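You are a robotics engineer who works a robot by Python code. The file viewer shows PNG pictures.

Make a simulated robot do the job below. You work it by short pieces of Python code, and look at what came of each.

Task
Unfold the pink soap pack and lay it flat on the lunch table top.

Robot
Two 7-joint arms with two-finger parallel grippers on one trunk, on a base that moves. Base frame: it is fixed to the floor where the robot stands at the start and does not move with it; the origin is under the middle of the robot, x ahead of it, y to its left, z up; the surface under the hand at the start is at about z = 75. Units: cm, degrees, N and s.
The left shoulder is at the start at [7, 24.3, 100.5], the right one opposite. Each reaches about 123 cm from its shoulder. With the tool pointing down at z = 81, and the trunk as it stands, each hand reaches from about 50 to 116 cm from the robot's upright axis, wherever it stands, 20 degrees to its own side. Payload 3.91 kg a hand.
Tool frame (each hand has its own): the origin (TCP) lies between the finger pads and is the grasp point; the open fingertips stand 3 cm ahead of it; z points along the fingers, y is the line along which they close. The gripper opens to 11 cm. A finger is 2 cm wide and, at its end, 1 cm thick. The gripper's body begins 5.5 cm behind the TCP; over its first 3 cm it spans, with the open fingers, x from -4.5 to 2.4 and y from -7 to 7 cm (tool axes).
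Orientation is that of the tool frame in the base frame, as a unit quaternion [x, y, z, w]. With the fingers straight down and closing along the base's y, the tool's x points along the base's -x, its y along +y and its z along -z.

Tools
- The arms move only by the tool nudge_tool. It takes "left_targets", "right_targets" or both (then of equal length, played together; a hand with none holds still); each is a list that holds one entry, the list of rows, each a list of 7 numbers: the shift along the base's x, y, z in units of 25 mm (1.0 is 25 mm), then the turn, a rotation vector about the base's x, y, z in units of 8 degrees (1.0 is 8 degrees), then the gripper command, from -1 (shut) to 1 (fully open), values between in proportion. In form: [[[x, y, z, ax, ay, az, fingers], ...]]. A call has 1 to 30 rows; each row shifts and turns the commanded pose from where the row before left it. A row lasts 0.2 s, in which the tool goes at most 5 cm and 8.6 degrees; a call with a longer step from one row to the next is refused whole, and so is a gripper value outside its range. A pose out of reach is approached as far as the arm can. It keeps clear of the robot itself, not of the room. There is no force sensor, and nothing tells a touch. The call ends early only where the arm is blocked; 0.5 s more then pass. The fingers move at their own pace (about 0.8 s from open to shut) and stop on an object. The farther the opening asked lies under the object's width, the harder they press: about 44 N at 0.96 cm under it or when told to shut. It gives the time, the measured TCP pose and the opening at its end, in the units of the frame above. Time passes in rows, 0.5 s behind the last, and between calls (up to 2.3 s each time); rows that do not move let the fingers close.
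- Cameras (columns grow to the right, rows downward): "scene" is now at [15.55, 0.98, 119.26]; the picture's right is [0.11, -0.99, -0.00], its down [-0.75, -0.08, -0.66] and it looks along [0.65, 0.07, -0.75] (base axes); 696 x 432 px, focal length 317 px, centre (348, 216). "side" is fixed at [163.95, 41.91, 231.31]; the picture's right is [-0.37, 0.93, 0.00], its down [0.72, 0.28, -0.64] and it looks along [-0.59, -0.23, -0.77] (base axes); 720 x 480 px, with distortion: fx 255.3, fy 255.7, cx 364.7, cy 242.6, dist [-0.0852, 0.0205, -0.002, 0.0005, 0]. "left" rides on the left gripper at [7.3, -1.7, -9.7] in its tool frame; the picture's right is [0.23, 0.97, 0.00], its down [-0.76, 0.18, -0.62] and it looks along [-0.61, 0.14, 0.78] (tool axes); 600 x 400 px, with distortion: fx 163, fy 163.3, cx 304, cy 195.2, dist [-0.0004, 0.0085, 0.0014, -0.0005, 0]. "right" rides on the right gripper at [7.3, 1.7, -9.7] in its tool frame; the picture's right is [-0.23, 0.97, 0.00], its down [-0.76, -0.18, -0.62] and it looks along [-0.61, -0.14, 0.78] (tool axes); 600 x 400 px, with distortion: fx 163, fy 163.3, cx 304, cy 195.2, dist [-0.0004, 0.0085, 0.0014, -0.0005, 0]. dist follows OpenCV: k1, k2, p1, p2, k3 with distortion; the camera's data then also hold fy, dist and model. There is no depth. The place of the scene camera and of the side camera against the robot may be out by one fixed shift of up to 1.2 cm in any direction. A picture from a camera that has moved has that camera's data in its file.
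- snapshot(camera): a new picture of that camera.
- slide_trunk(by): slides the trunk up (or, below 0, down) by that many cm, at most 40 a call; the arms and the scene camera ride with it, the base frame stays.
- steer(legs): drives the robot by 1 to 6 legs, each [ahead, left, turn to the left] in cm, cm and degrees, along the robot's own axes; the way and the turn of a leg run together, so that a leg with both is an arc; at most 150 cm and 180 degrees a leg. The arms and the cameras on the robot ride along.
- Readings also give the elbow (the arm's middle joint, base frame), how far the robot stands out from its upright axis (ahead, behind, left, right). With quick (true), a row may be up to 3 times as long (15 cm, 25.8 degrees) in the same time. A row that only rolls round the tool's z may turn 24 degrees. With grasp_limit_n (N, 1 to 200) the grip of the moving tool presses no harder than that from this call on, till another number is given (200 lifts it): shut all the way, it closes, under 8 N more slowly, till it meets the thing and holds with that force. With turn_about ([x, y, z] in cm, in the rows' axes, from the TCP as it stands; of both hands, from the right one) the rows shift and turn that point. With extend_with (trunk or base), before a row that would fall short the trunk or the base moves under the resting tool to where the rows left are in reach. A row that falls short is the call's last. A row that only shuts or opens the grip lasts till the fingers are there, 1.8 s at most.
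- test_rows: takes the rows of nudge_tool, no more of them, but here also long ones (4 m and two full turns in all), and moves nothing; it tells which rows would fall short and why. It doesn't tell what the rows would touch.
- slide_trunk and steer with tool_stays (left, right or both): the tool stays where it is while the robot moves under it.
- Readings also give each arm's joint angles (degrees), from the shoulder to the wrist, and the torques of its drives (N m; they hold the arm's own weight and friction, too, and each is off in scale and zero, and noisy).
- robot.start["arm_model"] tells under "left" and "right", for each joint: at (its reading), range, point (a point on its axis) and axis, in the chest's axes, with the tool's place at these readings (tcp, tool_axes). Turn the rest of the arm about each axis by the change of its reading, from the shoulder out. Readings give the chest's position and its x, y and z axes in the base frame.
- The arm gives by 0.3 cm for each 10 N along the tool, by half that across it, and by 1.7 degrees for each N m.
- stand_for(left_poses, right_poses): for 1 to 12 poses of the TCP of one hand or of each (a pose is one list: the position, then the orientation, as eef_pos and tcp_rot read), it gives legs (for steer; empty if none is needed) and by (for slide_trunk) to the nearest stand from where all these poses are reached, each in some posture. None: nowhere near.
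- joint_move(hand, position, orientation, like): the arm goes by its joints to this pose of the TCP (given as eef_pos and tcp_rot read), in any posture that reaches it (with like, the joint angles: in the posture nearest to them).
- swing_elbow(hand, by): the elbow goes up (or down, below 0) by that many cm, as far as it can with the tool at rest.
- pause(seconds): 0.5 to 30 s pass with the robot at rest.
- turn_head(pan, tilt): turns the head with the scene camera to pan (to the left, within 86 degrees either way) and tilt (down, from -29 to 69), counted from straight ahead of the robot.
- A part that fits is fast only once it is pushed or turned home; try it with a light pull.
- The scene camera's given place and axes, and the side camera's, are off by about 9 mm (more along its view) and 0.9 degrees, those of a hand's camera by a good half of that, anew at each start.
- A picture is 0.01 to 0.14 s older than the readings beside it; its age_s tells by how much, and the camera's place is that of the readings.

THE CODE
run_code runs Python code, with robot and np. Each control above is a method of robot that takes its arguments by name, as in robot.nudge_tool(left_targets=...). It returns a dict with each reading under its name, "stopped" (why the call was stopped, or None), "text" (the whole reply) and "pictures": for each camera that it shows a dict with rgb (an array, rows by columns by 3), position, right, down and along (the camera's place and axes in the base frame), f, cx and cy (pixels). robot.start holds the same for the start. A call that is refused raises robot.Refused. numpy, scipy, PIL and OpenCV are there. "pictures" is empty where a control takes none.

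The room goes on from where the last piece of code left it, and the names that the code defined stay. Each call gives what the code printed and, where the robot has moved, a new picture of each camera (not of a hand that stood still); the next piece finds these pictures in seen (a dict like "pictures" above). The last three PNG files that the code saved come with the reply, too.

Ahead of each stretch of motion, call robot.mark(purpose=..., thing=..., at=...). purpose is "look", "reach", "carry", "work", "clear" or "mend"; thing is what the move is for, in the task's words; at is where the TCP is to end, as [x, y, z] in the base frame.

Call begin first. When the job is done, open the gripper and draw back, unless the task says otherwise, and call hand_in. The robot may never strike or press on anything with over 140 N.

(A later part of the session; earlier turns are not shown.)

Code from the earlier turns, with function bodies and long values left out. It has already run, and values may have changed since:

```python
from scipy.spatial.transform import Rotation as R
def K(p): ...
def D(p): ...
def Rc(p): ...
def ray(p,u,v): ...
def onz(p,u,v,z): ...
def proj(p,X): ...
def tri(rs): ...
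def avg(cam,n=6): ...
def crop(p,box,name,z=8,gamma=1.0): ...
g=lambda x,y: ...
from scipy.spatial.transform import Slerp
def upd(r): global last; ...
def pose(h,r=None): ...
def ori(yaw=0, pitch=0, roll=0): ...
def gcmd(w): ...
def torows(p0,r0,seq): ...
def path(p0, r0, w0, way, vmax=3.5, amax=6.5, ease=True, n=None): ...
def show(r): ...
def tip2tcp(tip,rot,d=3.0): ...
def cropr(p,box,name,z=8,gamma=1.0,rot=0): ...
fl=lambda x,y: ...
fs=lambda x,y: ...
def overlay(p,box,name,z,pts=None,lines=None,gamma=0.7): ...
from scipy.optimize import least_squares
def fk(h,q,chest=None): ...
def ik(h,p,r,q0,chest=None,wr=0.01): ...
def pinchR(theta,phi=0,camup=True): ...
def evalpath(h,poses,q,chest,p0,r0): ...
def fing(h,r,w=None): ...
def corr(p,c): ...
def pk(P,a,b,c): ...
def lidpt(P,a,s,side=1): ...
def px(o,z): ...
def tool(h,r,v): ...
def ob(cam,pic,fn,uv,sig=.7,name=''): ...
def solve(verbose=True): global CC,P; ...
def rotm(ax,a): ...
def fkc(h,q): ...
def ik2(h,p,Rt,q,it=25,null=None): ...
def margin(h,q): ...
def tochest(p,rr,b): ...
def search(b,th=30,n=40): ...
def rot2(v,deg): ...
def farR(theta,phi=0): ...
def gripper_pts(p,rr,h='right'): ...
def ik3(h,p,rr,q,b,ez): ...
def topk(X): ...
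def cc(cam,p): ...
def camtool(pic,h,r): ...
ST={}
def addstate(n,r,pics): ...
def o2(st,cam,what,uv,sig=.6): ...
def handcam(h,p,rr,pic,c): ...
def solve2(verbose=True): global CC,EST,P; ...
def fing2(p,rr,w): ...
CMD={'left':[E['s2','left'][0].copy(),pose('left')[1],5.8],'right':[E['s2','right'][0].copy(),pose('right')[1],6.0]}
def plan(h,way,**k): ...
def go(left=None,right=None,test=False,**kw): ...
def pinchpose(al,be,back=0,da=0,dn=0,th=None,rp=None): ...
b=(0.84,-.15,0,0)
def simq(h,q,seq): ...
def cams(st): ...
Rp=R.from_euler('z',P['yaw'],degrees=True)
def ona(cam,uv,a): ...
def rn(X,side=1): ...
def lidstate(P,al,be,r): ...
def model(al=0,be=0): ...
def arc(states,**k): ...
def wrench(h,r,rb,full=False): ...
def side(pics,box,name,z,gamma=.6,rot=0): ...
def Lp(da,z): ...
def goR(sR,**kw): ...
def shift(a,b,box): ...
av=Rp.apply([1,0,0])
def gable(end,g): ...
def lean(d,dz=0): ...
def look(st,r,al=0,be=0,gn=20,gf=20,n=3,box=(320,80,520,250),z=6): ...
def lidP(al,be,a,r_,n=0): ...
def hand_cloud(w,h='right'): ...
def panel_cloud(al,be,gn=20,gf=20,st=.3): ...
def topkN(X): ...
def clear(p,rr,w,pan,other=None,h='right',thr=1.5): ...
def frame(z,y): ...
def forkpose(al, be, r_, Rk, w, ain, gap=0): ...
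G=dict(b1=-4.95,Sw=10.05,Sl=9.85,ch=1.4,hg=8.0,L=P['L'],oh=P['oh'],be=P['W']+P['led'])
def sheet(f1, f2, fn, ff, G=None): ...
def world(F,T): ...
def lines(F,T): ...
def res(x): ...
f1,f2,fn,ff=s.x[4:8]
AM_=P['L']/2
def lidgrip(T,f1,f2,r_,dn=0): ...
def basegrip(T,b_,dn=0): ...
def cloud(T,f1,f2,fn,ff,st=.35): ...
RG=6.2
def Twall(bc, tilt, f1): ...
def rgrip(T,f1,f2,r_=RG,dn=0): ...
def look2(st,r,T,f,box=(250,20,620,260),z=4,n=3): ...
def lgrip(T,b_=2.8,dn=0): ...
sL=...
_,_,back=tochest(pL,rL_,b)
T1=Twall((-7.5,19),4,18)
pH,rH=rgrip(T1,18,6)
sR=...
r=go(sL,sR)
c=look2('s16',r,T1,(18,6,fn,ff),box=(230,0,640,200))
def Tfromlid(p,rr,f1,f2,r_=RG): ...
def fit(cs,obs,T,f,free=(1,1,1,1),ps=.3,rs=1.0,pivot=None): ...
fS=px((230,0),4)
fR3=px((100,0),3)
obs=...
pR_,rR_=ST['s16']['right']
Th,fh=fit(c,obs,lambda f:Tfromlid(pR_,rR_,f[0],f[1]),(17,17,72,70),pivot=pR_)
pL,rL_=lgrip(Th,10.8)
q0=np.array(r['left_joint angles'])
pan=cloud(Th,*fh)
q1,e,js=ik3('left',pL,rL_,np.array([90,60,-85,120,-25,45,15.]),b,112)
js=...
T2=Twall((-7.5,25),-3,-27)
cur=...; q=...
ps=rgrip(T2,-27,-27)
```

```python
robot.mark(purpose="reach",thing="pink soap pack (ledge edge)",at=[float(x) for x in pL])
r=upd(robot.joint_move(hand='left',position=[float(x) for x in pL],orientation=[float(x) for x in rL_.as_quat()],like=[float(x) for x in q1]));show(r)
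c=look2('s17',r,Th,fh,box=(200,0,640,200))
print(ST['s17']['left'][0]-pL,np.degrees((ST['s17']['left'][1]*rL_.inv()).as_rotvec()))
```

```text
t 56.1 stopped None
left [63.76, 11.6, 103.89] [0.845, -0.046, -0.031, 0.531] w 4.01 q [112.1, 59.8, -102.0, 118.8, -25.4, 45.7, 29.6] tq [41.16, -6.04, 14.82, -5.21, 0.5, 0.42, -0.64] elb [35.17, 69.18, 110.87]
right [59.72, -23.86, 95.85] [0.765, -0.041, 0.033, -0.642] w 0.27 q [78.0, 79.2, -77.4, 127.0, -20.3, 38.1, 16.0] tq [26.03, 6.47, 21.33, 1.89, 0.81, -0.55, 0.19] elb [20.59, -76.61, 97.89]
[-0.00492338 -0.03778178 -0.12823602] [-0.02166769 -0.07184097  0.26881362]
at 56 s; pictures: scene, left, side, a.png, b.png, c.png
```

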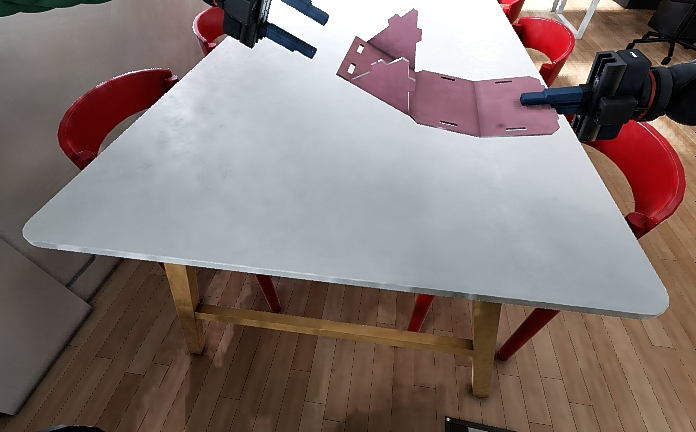

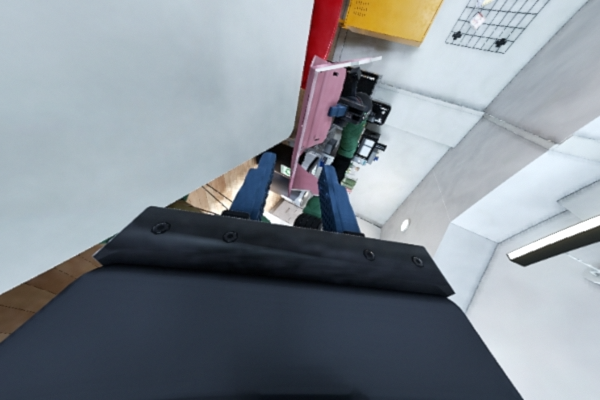

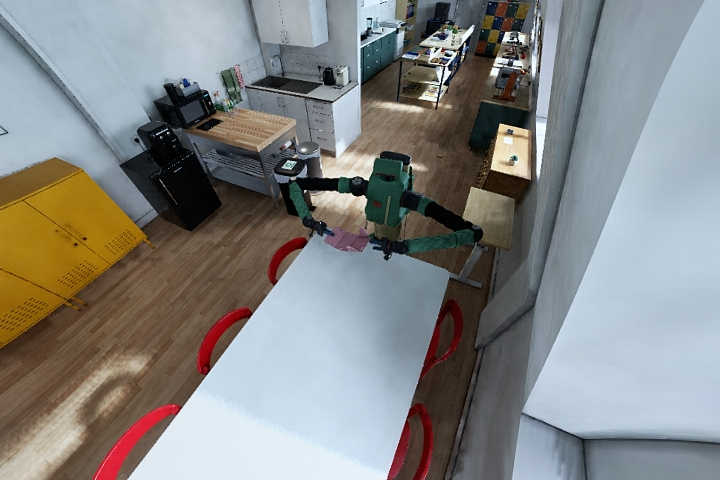

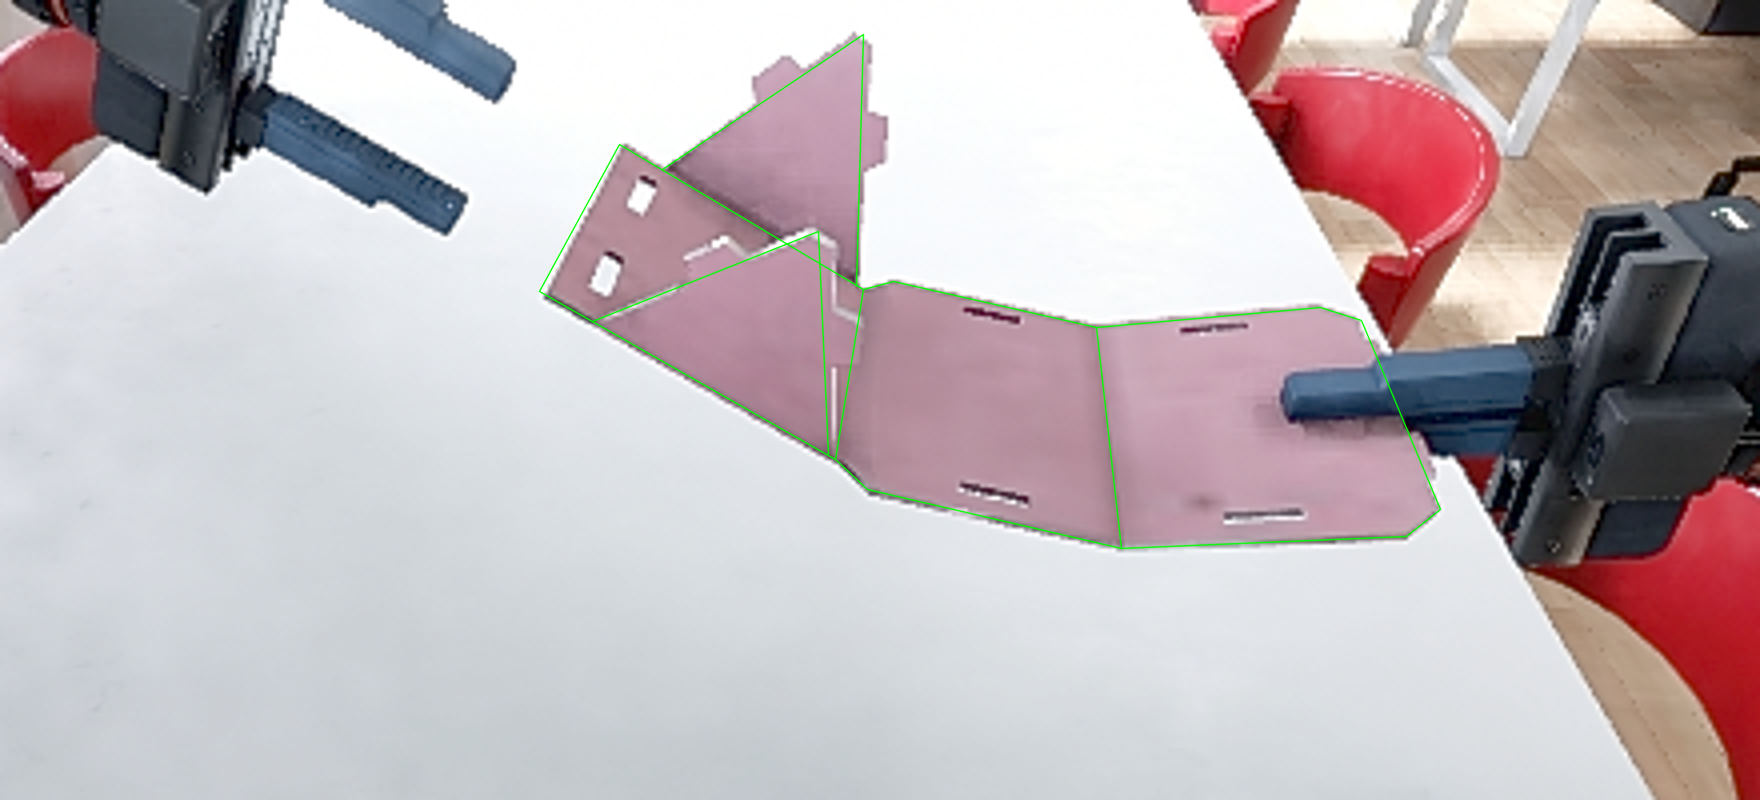

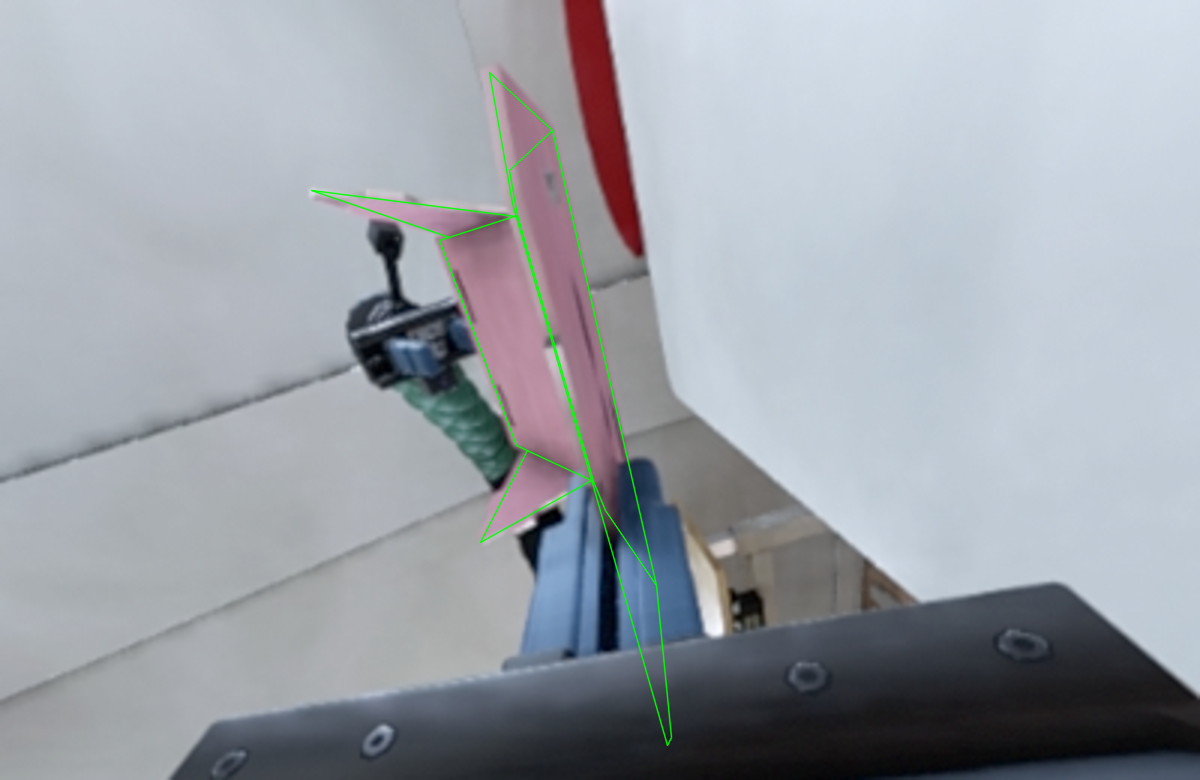

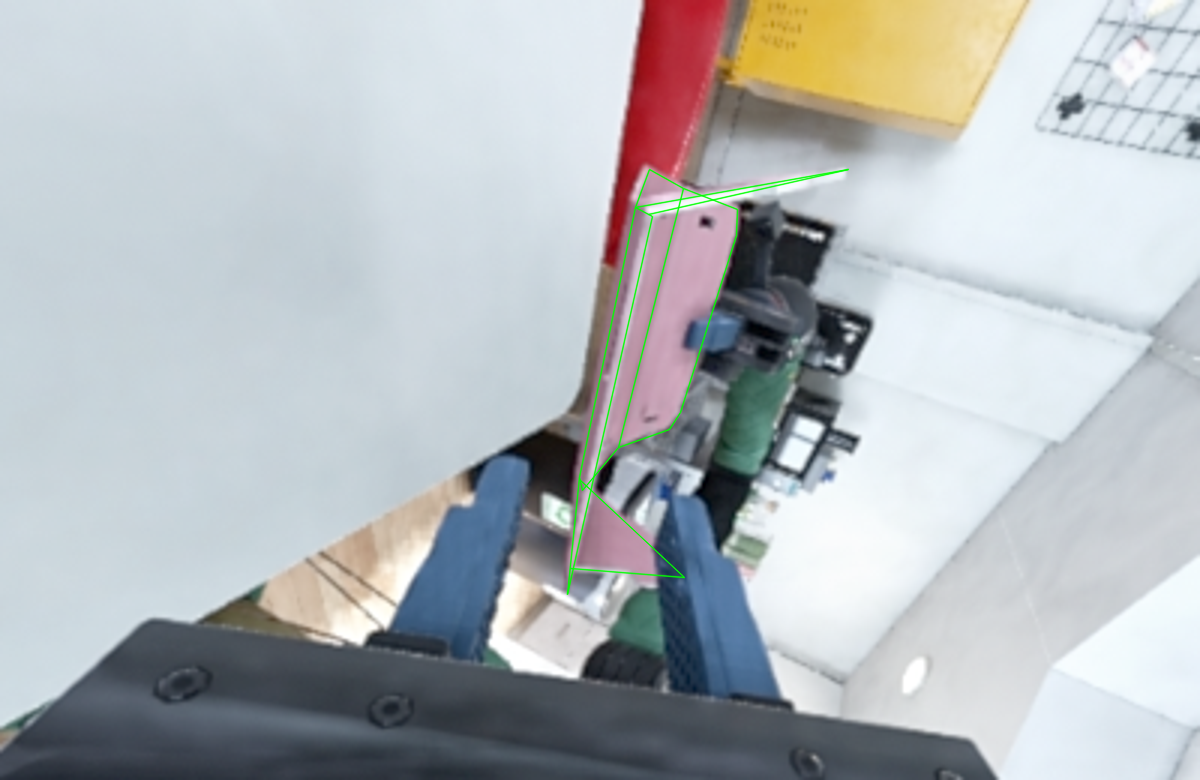

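```python
CMD['left']=[pL+[0,-.02,-.06],rL_,4]
BG=3.0
pg_,rg_=lgrip(Th,BG)
sL=plan('left',[(lgrip(Th,7)[0],rg_,3),(pg_,rg_,1.6)],vmax=1.7)+[(pg_,rg_,0)]
robot.mark(purpose="reach",thing="pink soap pack (ledge edge)",at=[float(x) for x in pg_])
r=go(sL,None,grasp_limit_n=35);r18=r
# right hand's pose relative to the roof panel
q_,s_=rgrip(Th,fh[0],fh[1]);dR=s_.inv()*CMD['right'][1];dp=s_.inv().apply(CMD['right'][0]-q_);print(dp,np.degrees(dR.as_rotvec()))
def rhold(T,f1,f2):
    q_,s_=rgrip(T,f1,f2);return q_+s_.apply(dp),s_*dR
F_=sheet(*fh);mw=topk(Th[0]+Th[1].apply((F_['h1N']+F_['h1F']+F_['h2N']+F_['h2F'])/4));print(mw)
def Tw(m,tilt,f1):
    Rb=Rh0*R.from_euler('x',-(tilt-f1),degrees=True);F=sheet(f1,0,70,70);return (pk(P,*m)-Rb.apply((F['h1N']+F['h1F']+F['h2N']+F['h2F'])/4),Rb)
t0=fh[0]-(Rp.inv()*Th[1]).as_euler('xyz',degrees=True)[0];Rh0=Th[1]*R.from_euler('x',t0-fh[0],degrees=True);print(t0)
def bend(u):
    f1_=fh[0]+(-27.5-fh[0])*u;f2_=fh[1]+(-27.5-fh[1])*u;T=Tw(mw+np.array([0,0,28.5-mw[2]])*u,t0+(-11-t0)*u,f1_);return T,f1_,f2_
def bendseq(us):
    st=[bend(u) for u in us];return [(*lgrip(T,BG),0) for T,a,b2 in st],[(*rhold(T,a,b2),0) for T,a,b2 in st]
if r['stopped'] is None and .1<r['left_gripper_width']<.45:
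    us=np.array([.02,.07,.14,.22,.3,.38,.46,.54,.61,.66,.69]);sL,sR=bendseq(us)
    robot.mark(purpose="work",thing="pink soap pack (bend the long creases back past flat)",at=[float(x) for x in sR[-1][0]])
    r=go(sL,sR);T,a,b2=bend(us[-1]);print(a,b2);c=look2('s19',r,T,(a,b2,70,69),box=(200,0,640,200))
```

```text
t 58.6 stopped None
left [62.99, 4.84, 100.59] [0.845, -0.047, -0.034, 0.531] w 0.22 q [109.9, 53.7, -102.8, 120.7, -28.3, 37.6, 31.9] tq [42.66, -2.96, 14.49, -4.02, 0.44, 0.39, -0.67] elb [39.83, 65.61, 111.48]
right [59.73, -23.87, 95.86] [0.764, -0.04, 0.033, -0.643] w 0.27 q [78.0, 79.1, -77.4, 127.0, -20.3, 38.2, 16.0] tq [25.81, 7.01, 21.42, 2.59, 0.81, -0.52, 0.22] elb [20.59, -76.61, 97.89]
left meas-cmd [0.03 0.12 0.06] [-0.01  0.16 -0.01]
right meas-cmd [ 0.06  0.03 -0.02] [ 0.17  0.04 -0.05]
[0.05497298 0.08744958 0.05928727] [ 0.17659445 -0.67231444 -0.40070285]
[ 6.97126144 -7.58736569 20.13344477]
-8.201564098031405
t 61.4 stopped None
left [63.11, 5.75, 101.1] [0.685, -0.038, -0.041, 0.727] w 0.22 q [82.4, 57.2, -80.1, 121.5, -3.4, 32.5, 3.9] tq [42.6, 6.61, 14.26, 3.5, 0.35, 1.09, -0.52] elb [39.03, 67.47, 96.51]
right [59.88, -23.21, 96.16] [-0.545, 0.028, -0.045, 0.837] w 0.27 q [56.1, 75.3, -65.5, 126.0, 27.7, 42.8, -32.9] tq [26.8, 17.67, 21.1, 5.09, 0.73, 0.05, 0.1] elb [22.04, -75.67, 91.48]
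left meas-cmd [ 0.06 -0.    0.03] [-0.02 -0.22  0.22]
right meas-cmd [ 0.16  0.   -0.09] [0.3 0.2 0.1]
-13.546941913453498 -13.27722190371017
at 61 s; pictures: scene, right, left, side, a.png, b.png, c.png
```

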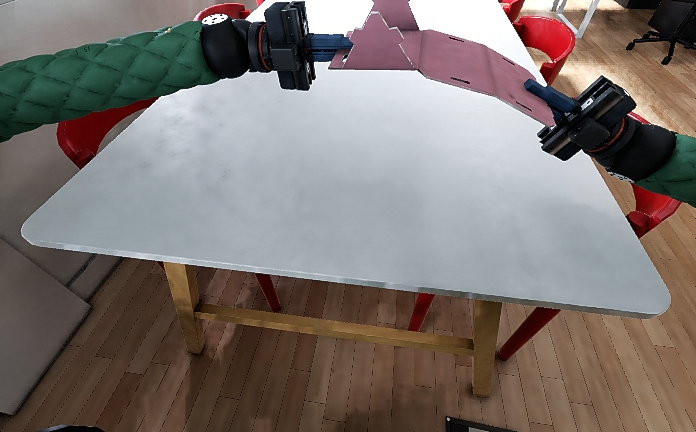

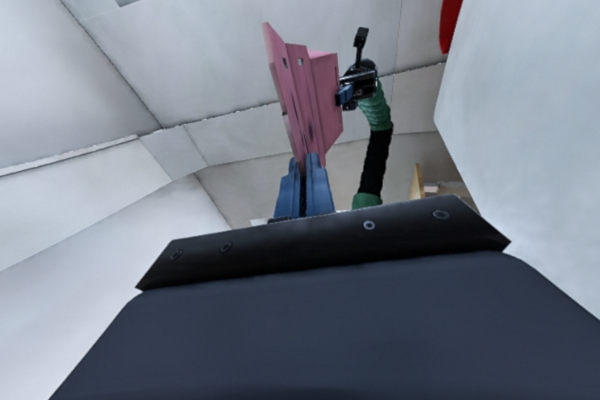

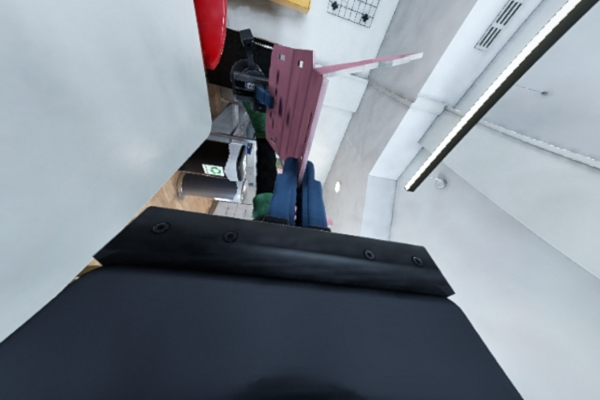

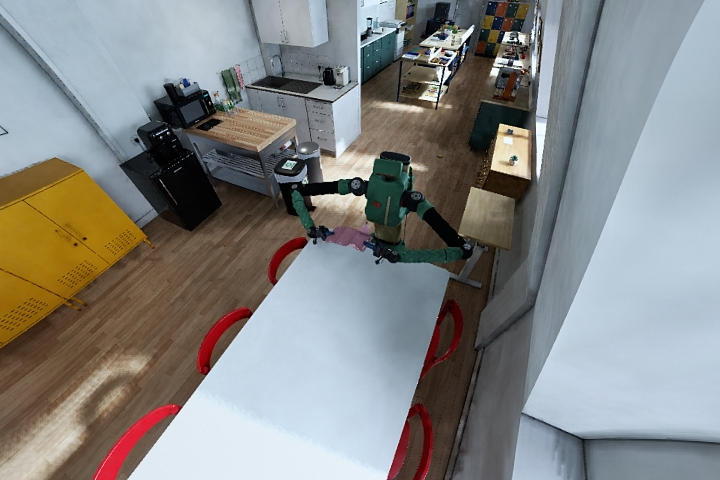

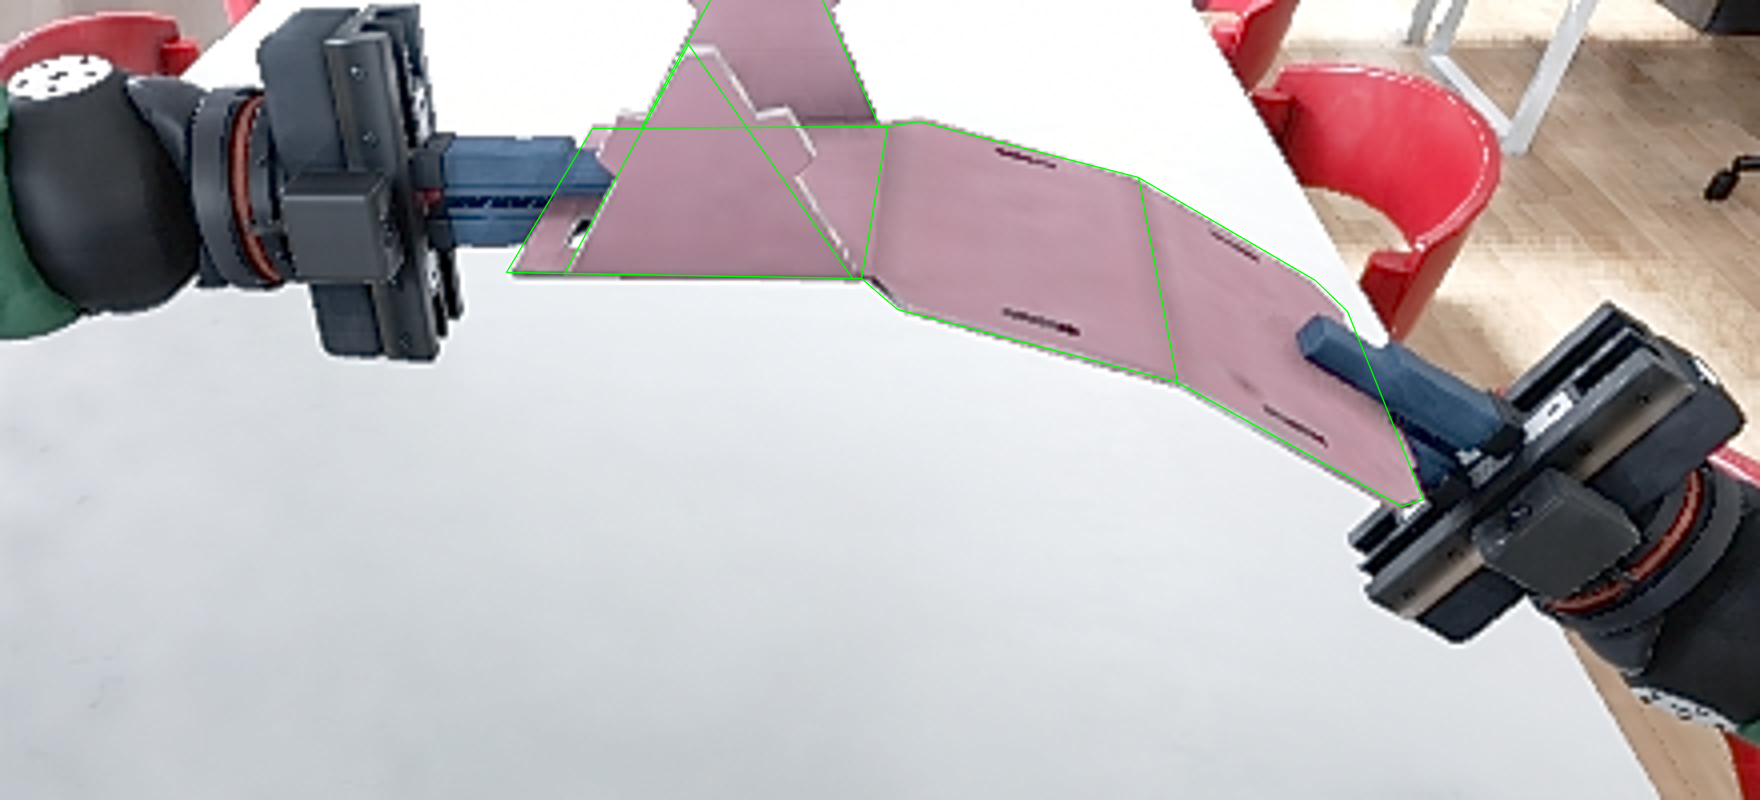

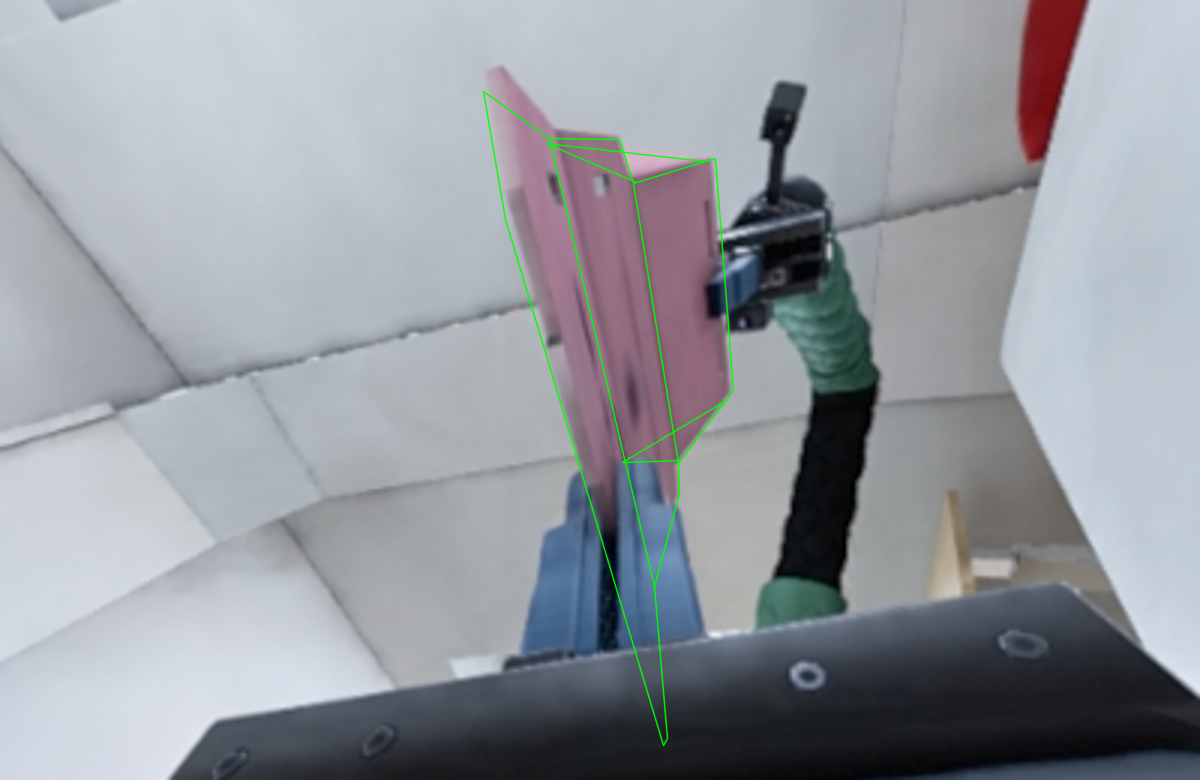

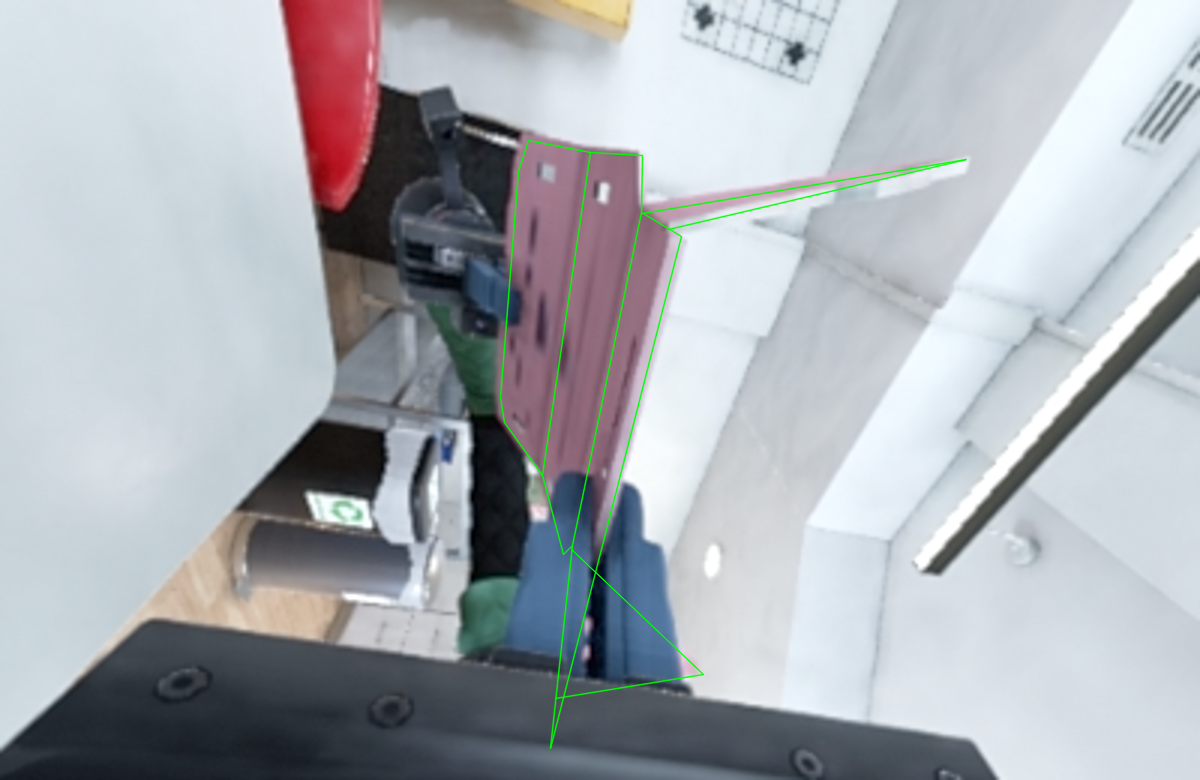

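```python
r19=r
sL,sR=bendseq([.72,.78,.85,.91,.95,.965]+[.965]*7)
Tm,a,b2=bend(.965);print(a,b2)
mm=mw+np.array([0,0,28.5-mw[2]])*.965;tm=t0+(-11-t0)*.965
for u in [.03,.1,.2,.33,.47,.61,.74,.86,.95,1]:
    f1_=a+(-3-a)*u;f2_=b2+(-2-b2)*u;T=Tw(mm+np.array([0,0,20-mm[2]])*u,tm+(-3-tm)*u,f1_);sL.append((*lgrip(T,BG),0));sR.append((*rhold(T,f1_,f2_),0))
Tl=T
print(simq('left',r['left_joint angles'],sL[:8]),simq('right',r['right_joint angles'],sR[:8]),(sR[8][0]-sR[8][1].apply([0,0,19])).round())
robot.mark(purpose="work",thing="pink soap pack (bend the long creases back past flat)",at=[float(x) for x in sR[-1][0]])
r=go(sL,sR)
# the right hand lets go
pr,rr_,_=CMD['right'];zt_=rr_.apply([0,0,1])
sR=[(pr,rr_,1.5),(pr-zt_*.8,rr_,3.5),(pr-zt_*2.8,rr_,4),(pr-zt_*5,rr_,4),(pr-zt_*6.5,rr_,4)]
robot.mark(purpose="clear",thing="pink soap pack (let go of the roof)",at=[float(x) for x in sR[-1][0]])
if r['stopped'] is None: r=go(None,sR)
c=look2('s20',r,Tl,(-8,-3,70,69),box=(200,0,640,200))
```

```text
-25.9246547321641 -25.894202472999535
(array([ 69.,  55., -71., 120.,   6.,  33.,  -8.]), array([39.5, 66.1, 89.9])) (array([ 49.,  70., -63., 125.,  39.,  49., -45.]), array([ 24.5, -74.1,  88. ])) [ 58. -37.  85.]
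t 66.5 stopped None
left [62.94, 5.82, 95.3] [0.706, -0.039, -0.043, 0.706] w 0.22 q [79.3, 57.4, -82.7, 121.1, -8.1, 33.2, 2.6] tq [43.34, 7.27, 14.39, 4.59, 0.39, 0.65, -0.53] elb [38.95, 67.79, 94.84]
right [59.8, -24.12, 93.57] [-0.673, 0.037, -0.04, 0.738] w 0.27 q [64.2, 78.6, -71.5, 126.1, 4.1, 37.8, -11.7] tq [25.26, 14.58, 21.6, 4.87, 0.61, 0.07, 0.15] elb [20.25, -76.62, 95.27]
left meas-cmd [-0.12 -0.02  0.1 ] [-0.01  0.05 -0.02]
right meas-cmd [ 0.16 -0.1  -0.22] [ 0.12  0.21 -0.25]
t 68.1 stopped None
left [63.03, 5.8, 95.11] [0.707, -0.038, -0.042, 0.705] w 0.22 q [79.4, 57.3, -82.8, 121.1, -8.1, 33.1, 2.7] tq [42.13, 8.71, 15.61, 3.31, 0.5, 0.93, -0.67] elb [38.95, 67.79, 94.84]
right [59.26, -30.31, 93.06] [-0.672, 0.037, -0.038, 0.738] w 4.05 q [61.8, 83.9, -70.5, 123.2, 5.9, 45.9, -13.3] tq [23.13, 17.3, 21.98, 3.57, 0.84, -0.06, 0.18] elb [15.69, -77.45, 97.29]
left meas-cmd [-0.03 -0.04 -0.09] [0.15 0.04 0.14]
right meas-cmd [ 0.29  0.15 -0.14] [ 0.21  0.36 -0.09]
at 68 s; pictures: scene, right, left, side, a.png, b.png, c.png
```

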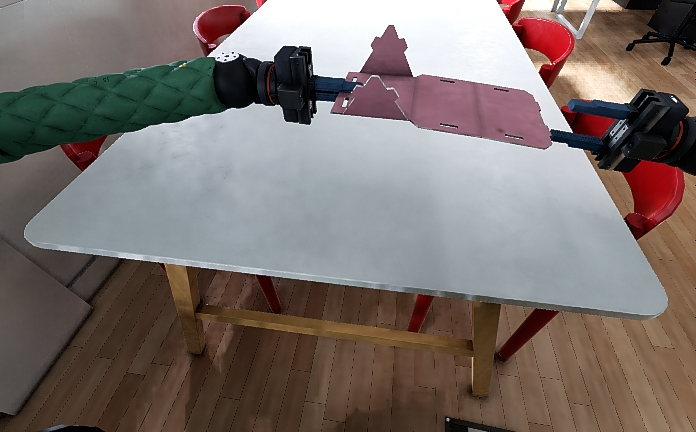

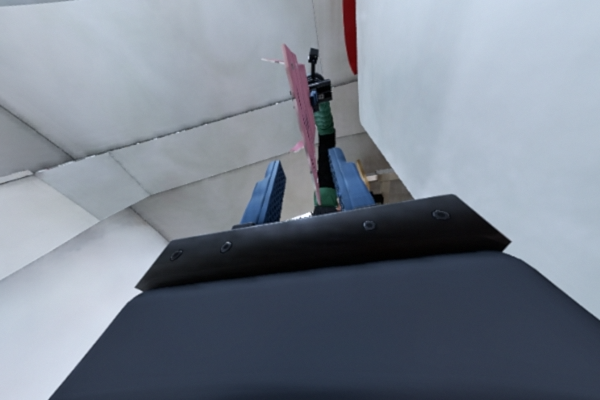

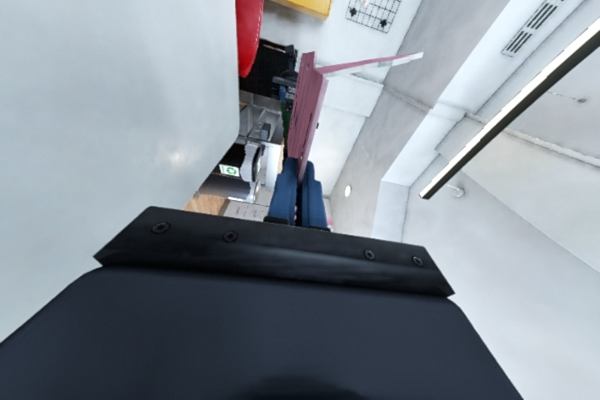

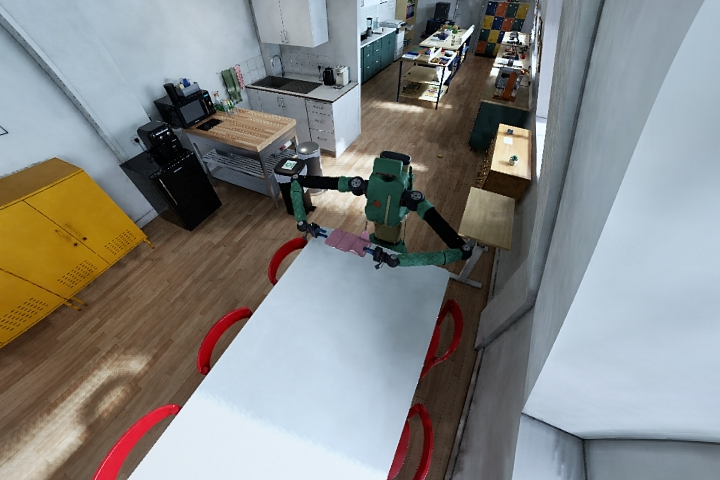

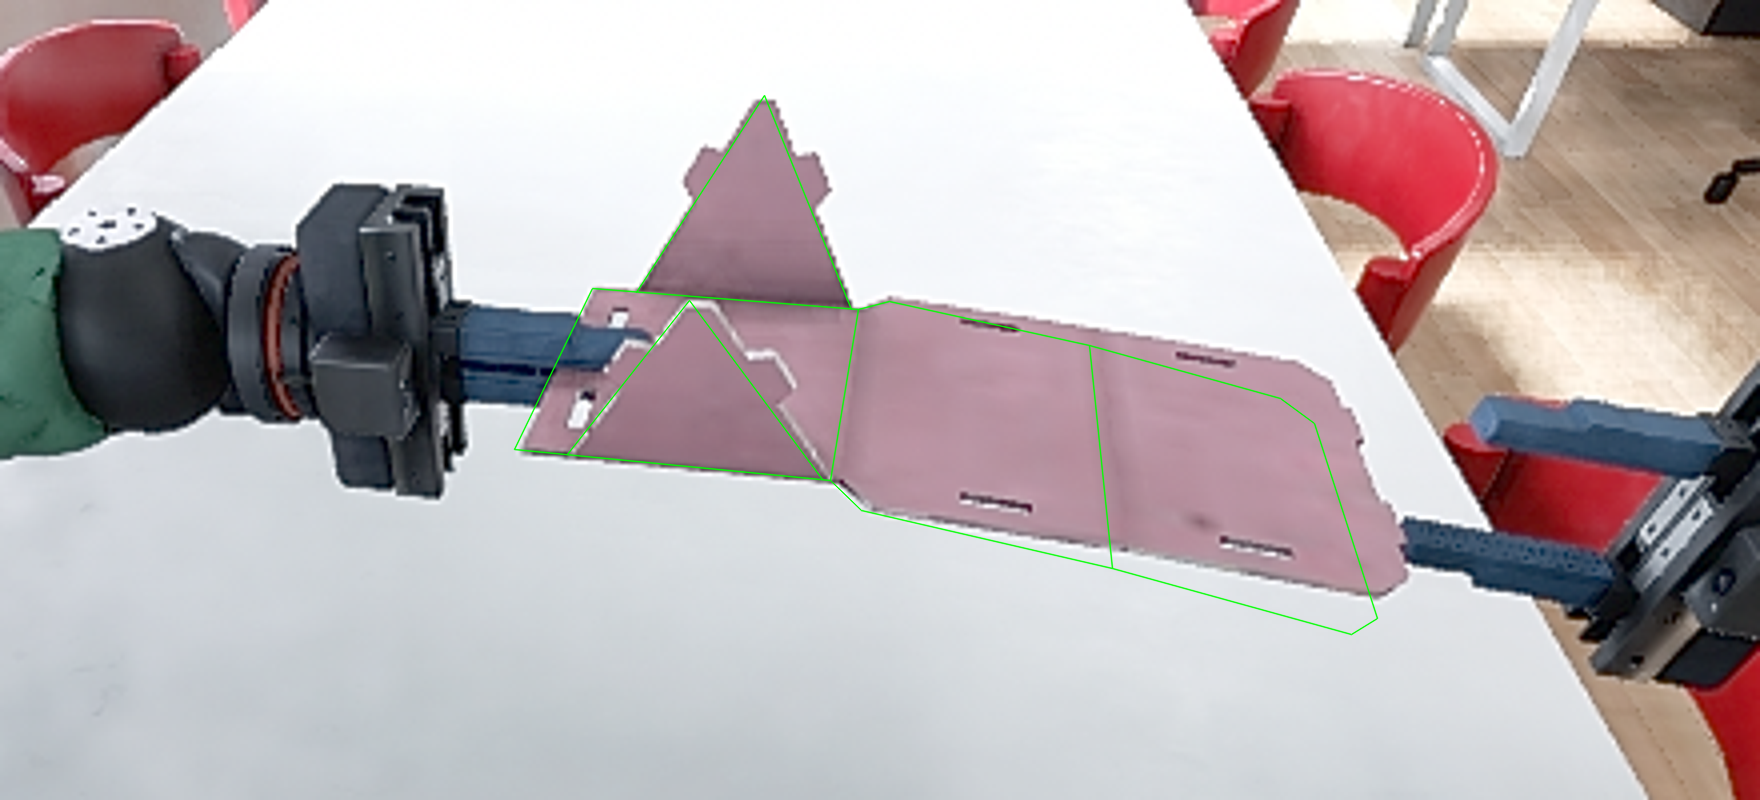

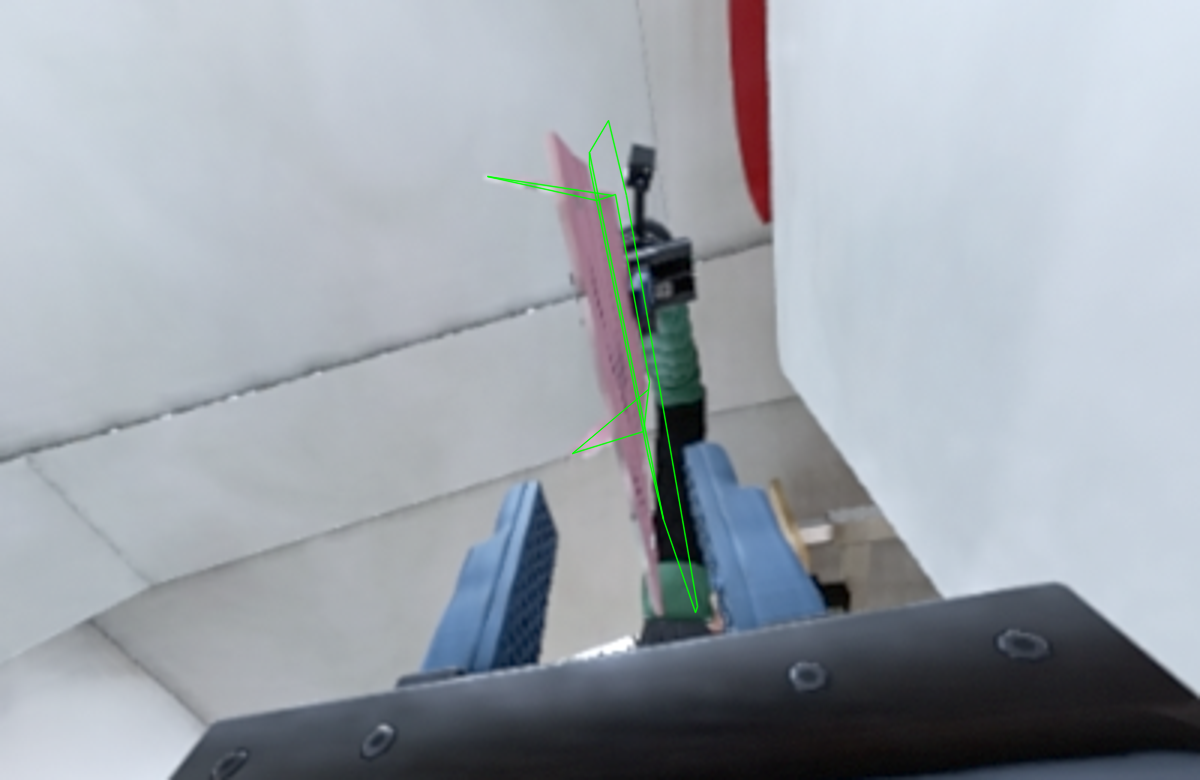

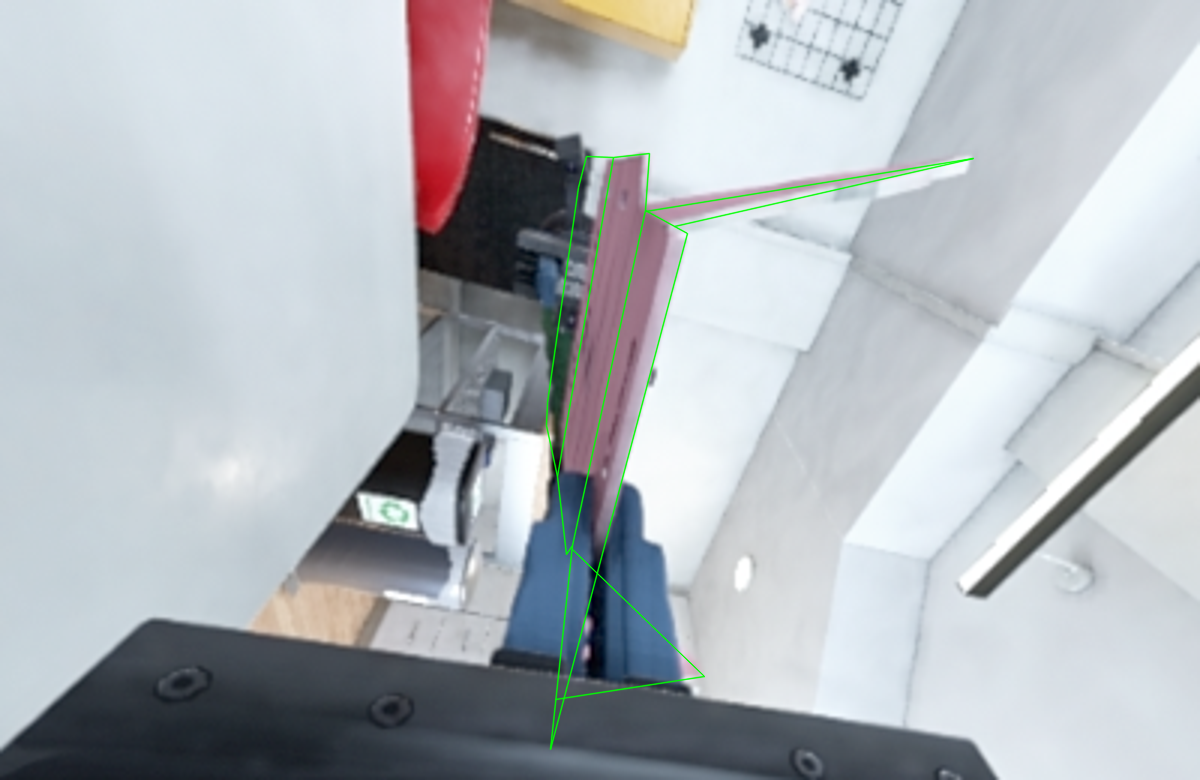

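```python
r20=r
fS=px((200,0),4)
obs=[('scene',fS,dict(oN=(520,452),oF=(598,289),gF=(766,100),gN=(700,302),wN=(868,510),mN=(1380,597),eN=(1408,577),mF=(1296,360),eF=(1330,381),wF=(890,298))),('right',fR3,dict(gF=(487,177),mF=(554,133))),('left',fR3,dict(gF=(970,163),wF=(648,155),oF=(683,232)))]
Tc,fc=fit(c,obs,Tl,(-3,-2,70,69),ps=.15,rs=.5,pivot=CMD['left'][0])
Rg=frame([0,.40,-.92],[0,-.92,-.40]);print(Rg.as_matrix().T.round(2))
FC=np.concatenate([v for k,v in hand_cloud(0).items() if k[0]=='f'])
def gabpose(T,end,g,r_=5.3,gap=0):
    s=-1 if end=='N' else 1;a0=0 if end=='N' else G['L'];gr=np.radians(g);u=np.array([s*np.cos(gr),0,np.sin(gr)]);n=np.array([-s*np.sin(gr),0,np.cos(gr)])
    X=Rg.apply(FC);d=X@n;k=d<d.min()+.01;c_=X[k].mean(0)
    return T[0]+T[1].apply(np.array([a0,0,0])+u*r_+n*(.12+gap)-c_),T[1]*Rg
def gabway(T,end,X):
    return [(*gabpose(T,end,g,r_),0) for g,r_ in[(69,5.2),(55,5.3),(40,5.4),(25,5.5),(10,5.6),(0,5.7),(-8,5.4),(-16,5.4),(-X,5.4)]]
pan=cloud(Tc,*fc);Lh=(CMD['left'][0],CMD['left'][1],.2)
pin,rgb=gabpose(Tc,'F',69,5.0,1.8)
p1=Tc[0]+Tc[1].apply([AM_,-25,7.5]);rm=Slerp([0,1],R.concatenate([CMD['right'][1],rgb]))
s1=plan('right',[(CMD['right'][0]+[0,0,5],rm(.2),3),(Tc[0]+Tc[1].apply([8.5,-14,10]),rm(.7),0),(pin,rgb,0)],vmax=3.2,amax=7)
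s2=path(pin,rgb,0,gabway(Tc,'F',24),vmax=1.5);print(len(s1),len(s2))
for p,rr,w in s1:
    o=clear(p,rr,w,pan,Lh,thr=2.5)
    if o:print(p.round(1),o)
for end in'FN':
  for g in(69,25,-24):
    p,rr=gabpose(Tc,end,g);print(end,g,p.round(1),clear(p,rr,0,cloud(Tc,fc[0],fc[1],g if end=='N' else 70,g if end=='F' else -3),Lh,thr=2.5))
print(simq('right',r['right_joint angles'],s1+s2))
```

```text
d [-0.04 -0.18 -0.02 -0.26  0.17  0.27] folds [-12.   14.5  69.3  69.8] res 1.5 0.67
[[ 1.    0.    0.  ]
 [ 0.   -0.92 -0.4 ]
 [ 0.    0.4  -0.92]]
15 10
[ 68.2  -1.2 103.7] {'f+/gF': 1.9, 'f-/gF': 2.0}
F 69 [ 70.   -1.4 103.3] {'f+/gF': 0.2, 'f-/gF': 0.3}
F 25 [ 72.9  -1.7 100.6] {'f+/gF': 0.2, 'f-/gF': 0.5}
F -24 [75.  -2.  96.2] {'f+/gF': 0.2, 'f-/gF': 0.5}
N 69 [ 54.8   0.3 103.4] {'f+/gN': 0.2, 'f-/gN': 0.3}
N 25 [ 51.8   0.6 100.8] {'f+/gN': 0.2, 'f-/gN': 0.5}
N -24 [49.7  0.8 96.4] {'f+/gN': 0.2, 'f-/gN': 0.5}
(array([ 99.,  37., -88., 103., -74.,  73.,  73.]), array([ 51.8, -53.8, 108.3]))
at 68 s; pictures: none, as the robot has not moved
```

```python
obs[0][2].update(h2N=(1112,549),h2F=(1093,329))
Tc,fc=fit(c,obs,Tl,(-3,-2,70,69),ps=.15,rs=.5,pivot=CMD['left'][0])
CMD['right'][0]=CMD['right'][0]+[.1,0,-.08]
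pin,rgb=gabpose(Tc,'F',69,5.0,1.8)
s1=plan('right',[(CMD['right'][0]+[0,0,5],rm(.2),3),(Tc[0]+Tc[1].apply([8.5,-14,10]),rm(.7),0),(pin,rgb,0)],vmax=3.2,amax=7)
robot.mark(purpose="reach",thing="pink soap pack (far gable)",at=[float(x) for x in pin])
r=go(None,s1)
s2=path(pin,rgb,0,gabway(Tc,'F',24),vmax=1.4);s2+=[s2[-1]]*6
pin2,_=gabpose(Tc,'N',69,5.0,1.8)
s3=path(s2[-1][0],rgb,0,[(gabpose(Tc,'F',-2,5.4)[0],rgb,0),(gabpose(Tc,'F',35,5.0)[0],rgb,0),(pin2,rgb,0)],vmax=2.6);print(len(s2),len(s3))
robot.mark(purpose="work",thing="pink soap pack (fold the far gable out flat)",at=[float(x) for x in s2[-1][0]])
if r['stopped'] is None:
    r=go(None,s2); c=look2('s21',r,Tc,(fc[0],fc[1],70,-24),box=(250,0,600,200))
```

```text
d [-0.02 -0.07 -0.04  0.19  0.09  0.29] folds [-3.8 -1.3 70.  69.9] res 2.7 0.88
t 72.2 stopped None
left [63.11, 6.04, 95.14] [0.706, -0.038, -0.042, 0.706] w 0.22 q [80.5, 57.4, -83.7, 121.4, -7.3, 32.8, 2.3] tq [43.28, 8.3, 15.07, 3.67, 0.33, 0.78, -0.7] elb [39.02, 68.0, 95.05]
right [68.27, -0.95, 103.51] [0.977, -0.057, 0.007, -0.205] w 0.0 q [107.3, 38.5, -86.7, 111.0, -68.2, 74.8, 80.4] tq [44.32, -3.98, 21.96, -3.44, 0.27, -0.68, 0.17] elb [49.41, -54.93, 113.77]
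left meas-cmd [ 0.05  0.2  -0.06] [-0.01  0.05  0.14]
right meas-cmd [ 0.05  0.2  -0.09] [ 0.01  0.17 -0.23]
16 11
t 75.5 stopped None
left [63.09, 6.03, 95.13] [0.706, -0.038, -0.043, 0.706] w 0.22 q [80.8, 57.4, -83.7, 121.5, -7.3, 32.8, 2.6] tq [42.7, 9.08, 15.54, 3.52, 0.49, 0.55, -0.7] elb [38.75, 67.75, 94.65]
right [75.04, -1.83, 96.19] [0.977, -0.057, 0.008, -0.205] w 0.0 q [102.4, 37.4, -90.0, 104.8, -72.0, 71.9, 73.6] tq [47.47, -3.72, 23.29, -1.25, 0.44, -0.56, 0.2] elb [51.06, -54.15, 109.36]
left meas-cmd [ 0.03  0.19 -0.07] [-0.01  0.13  0.06]
right meas-cmd [-0.07  0.06  0.08] [ 0.    0.05 -0.25]
at 76 s; pictures: scene, right, side, a.png, b.png, c.png
```

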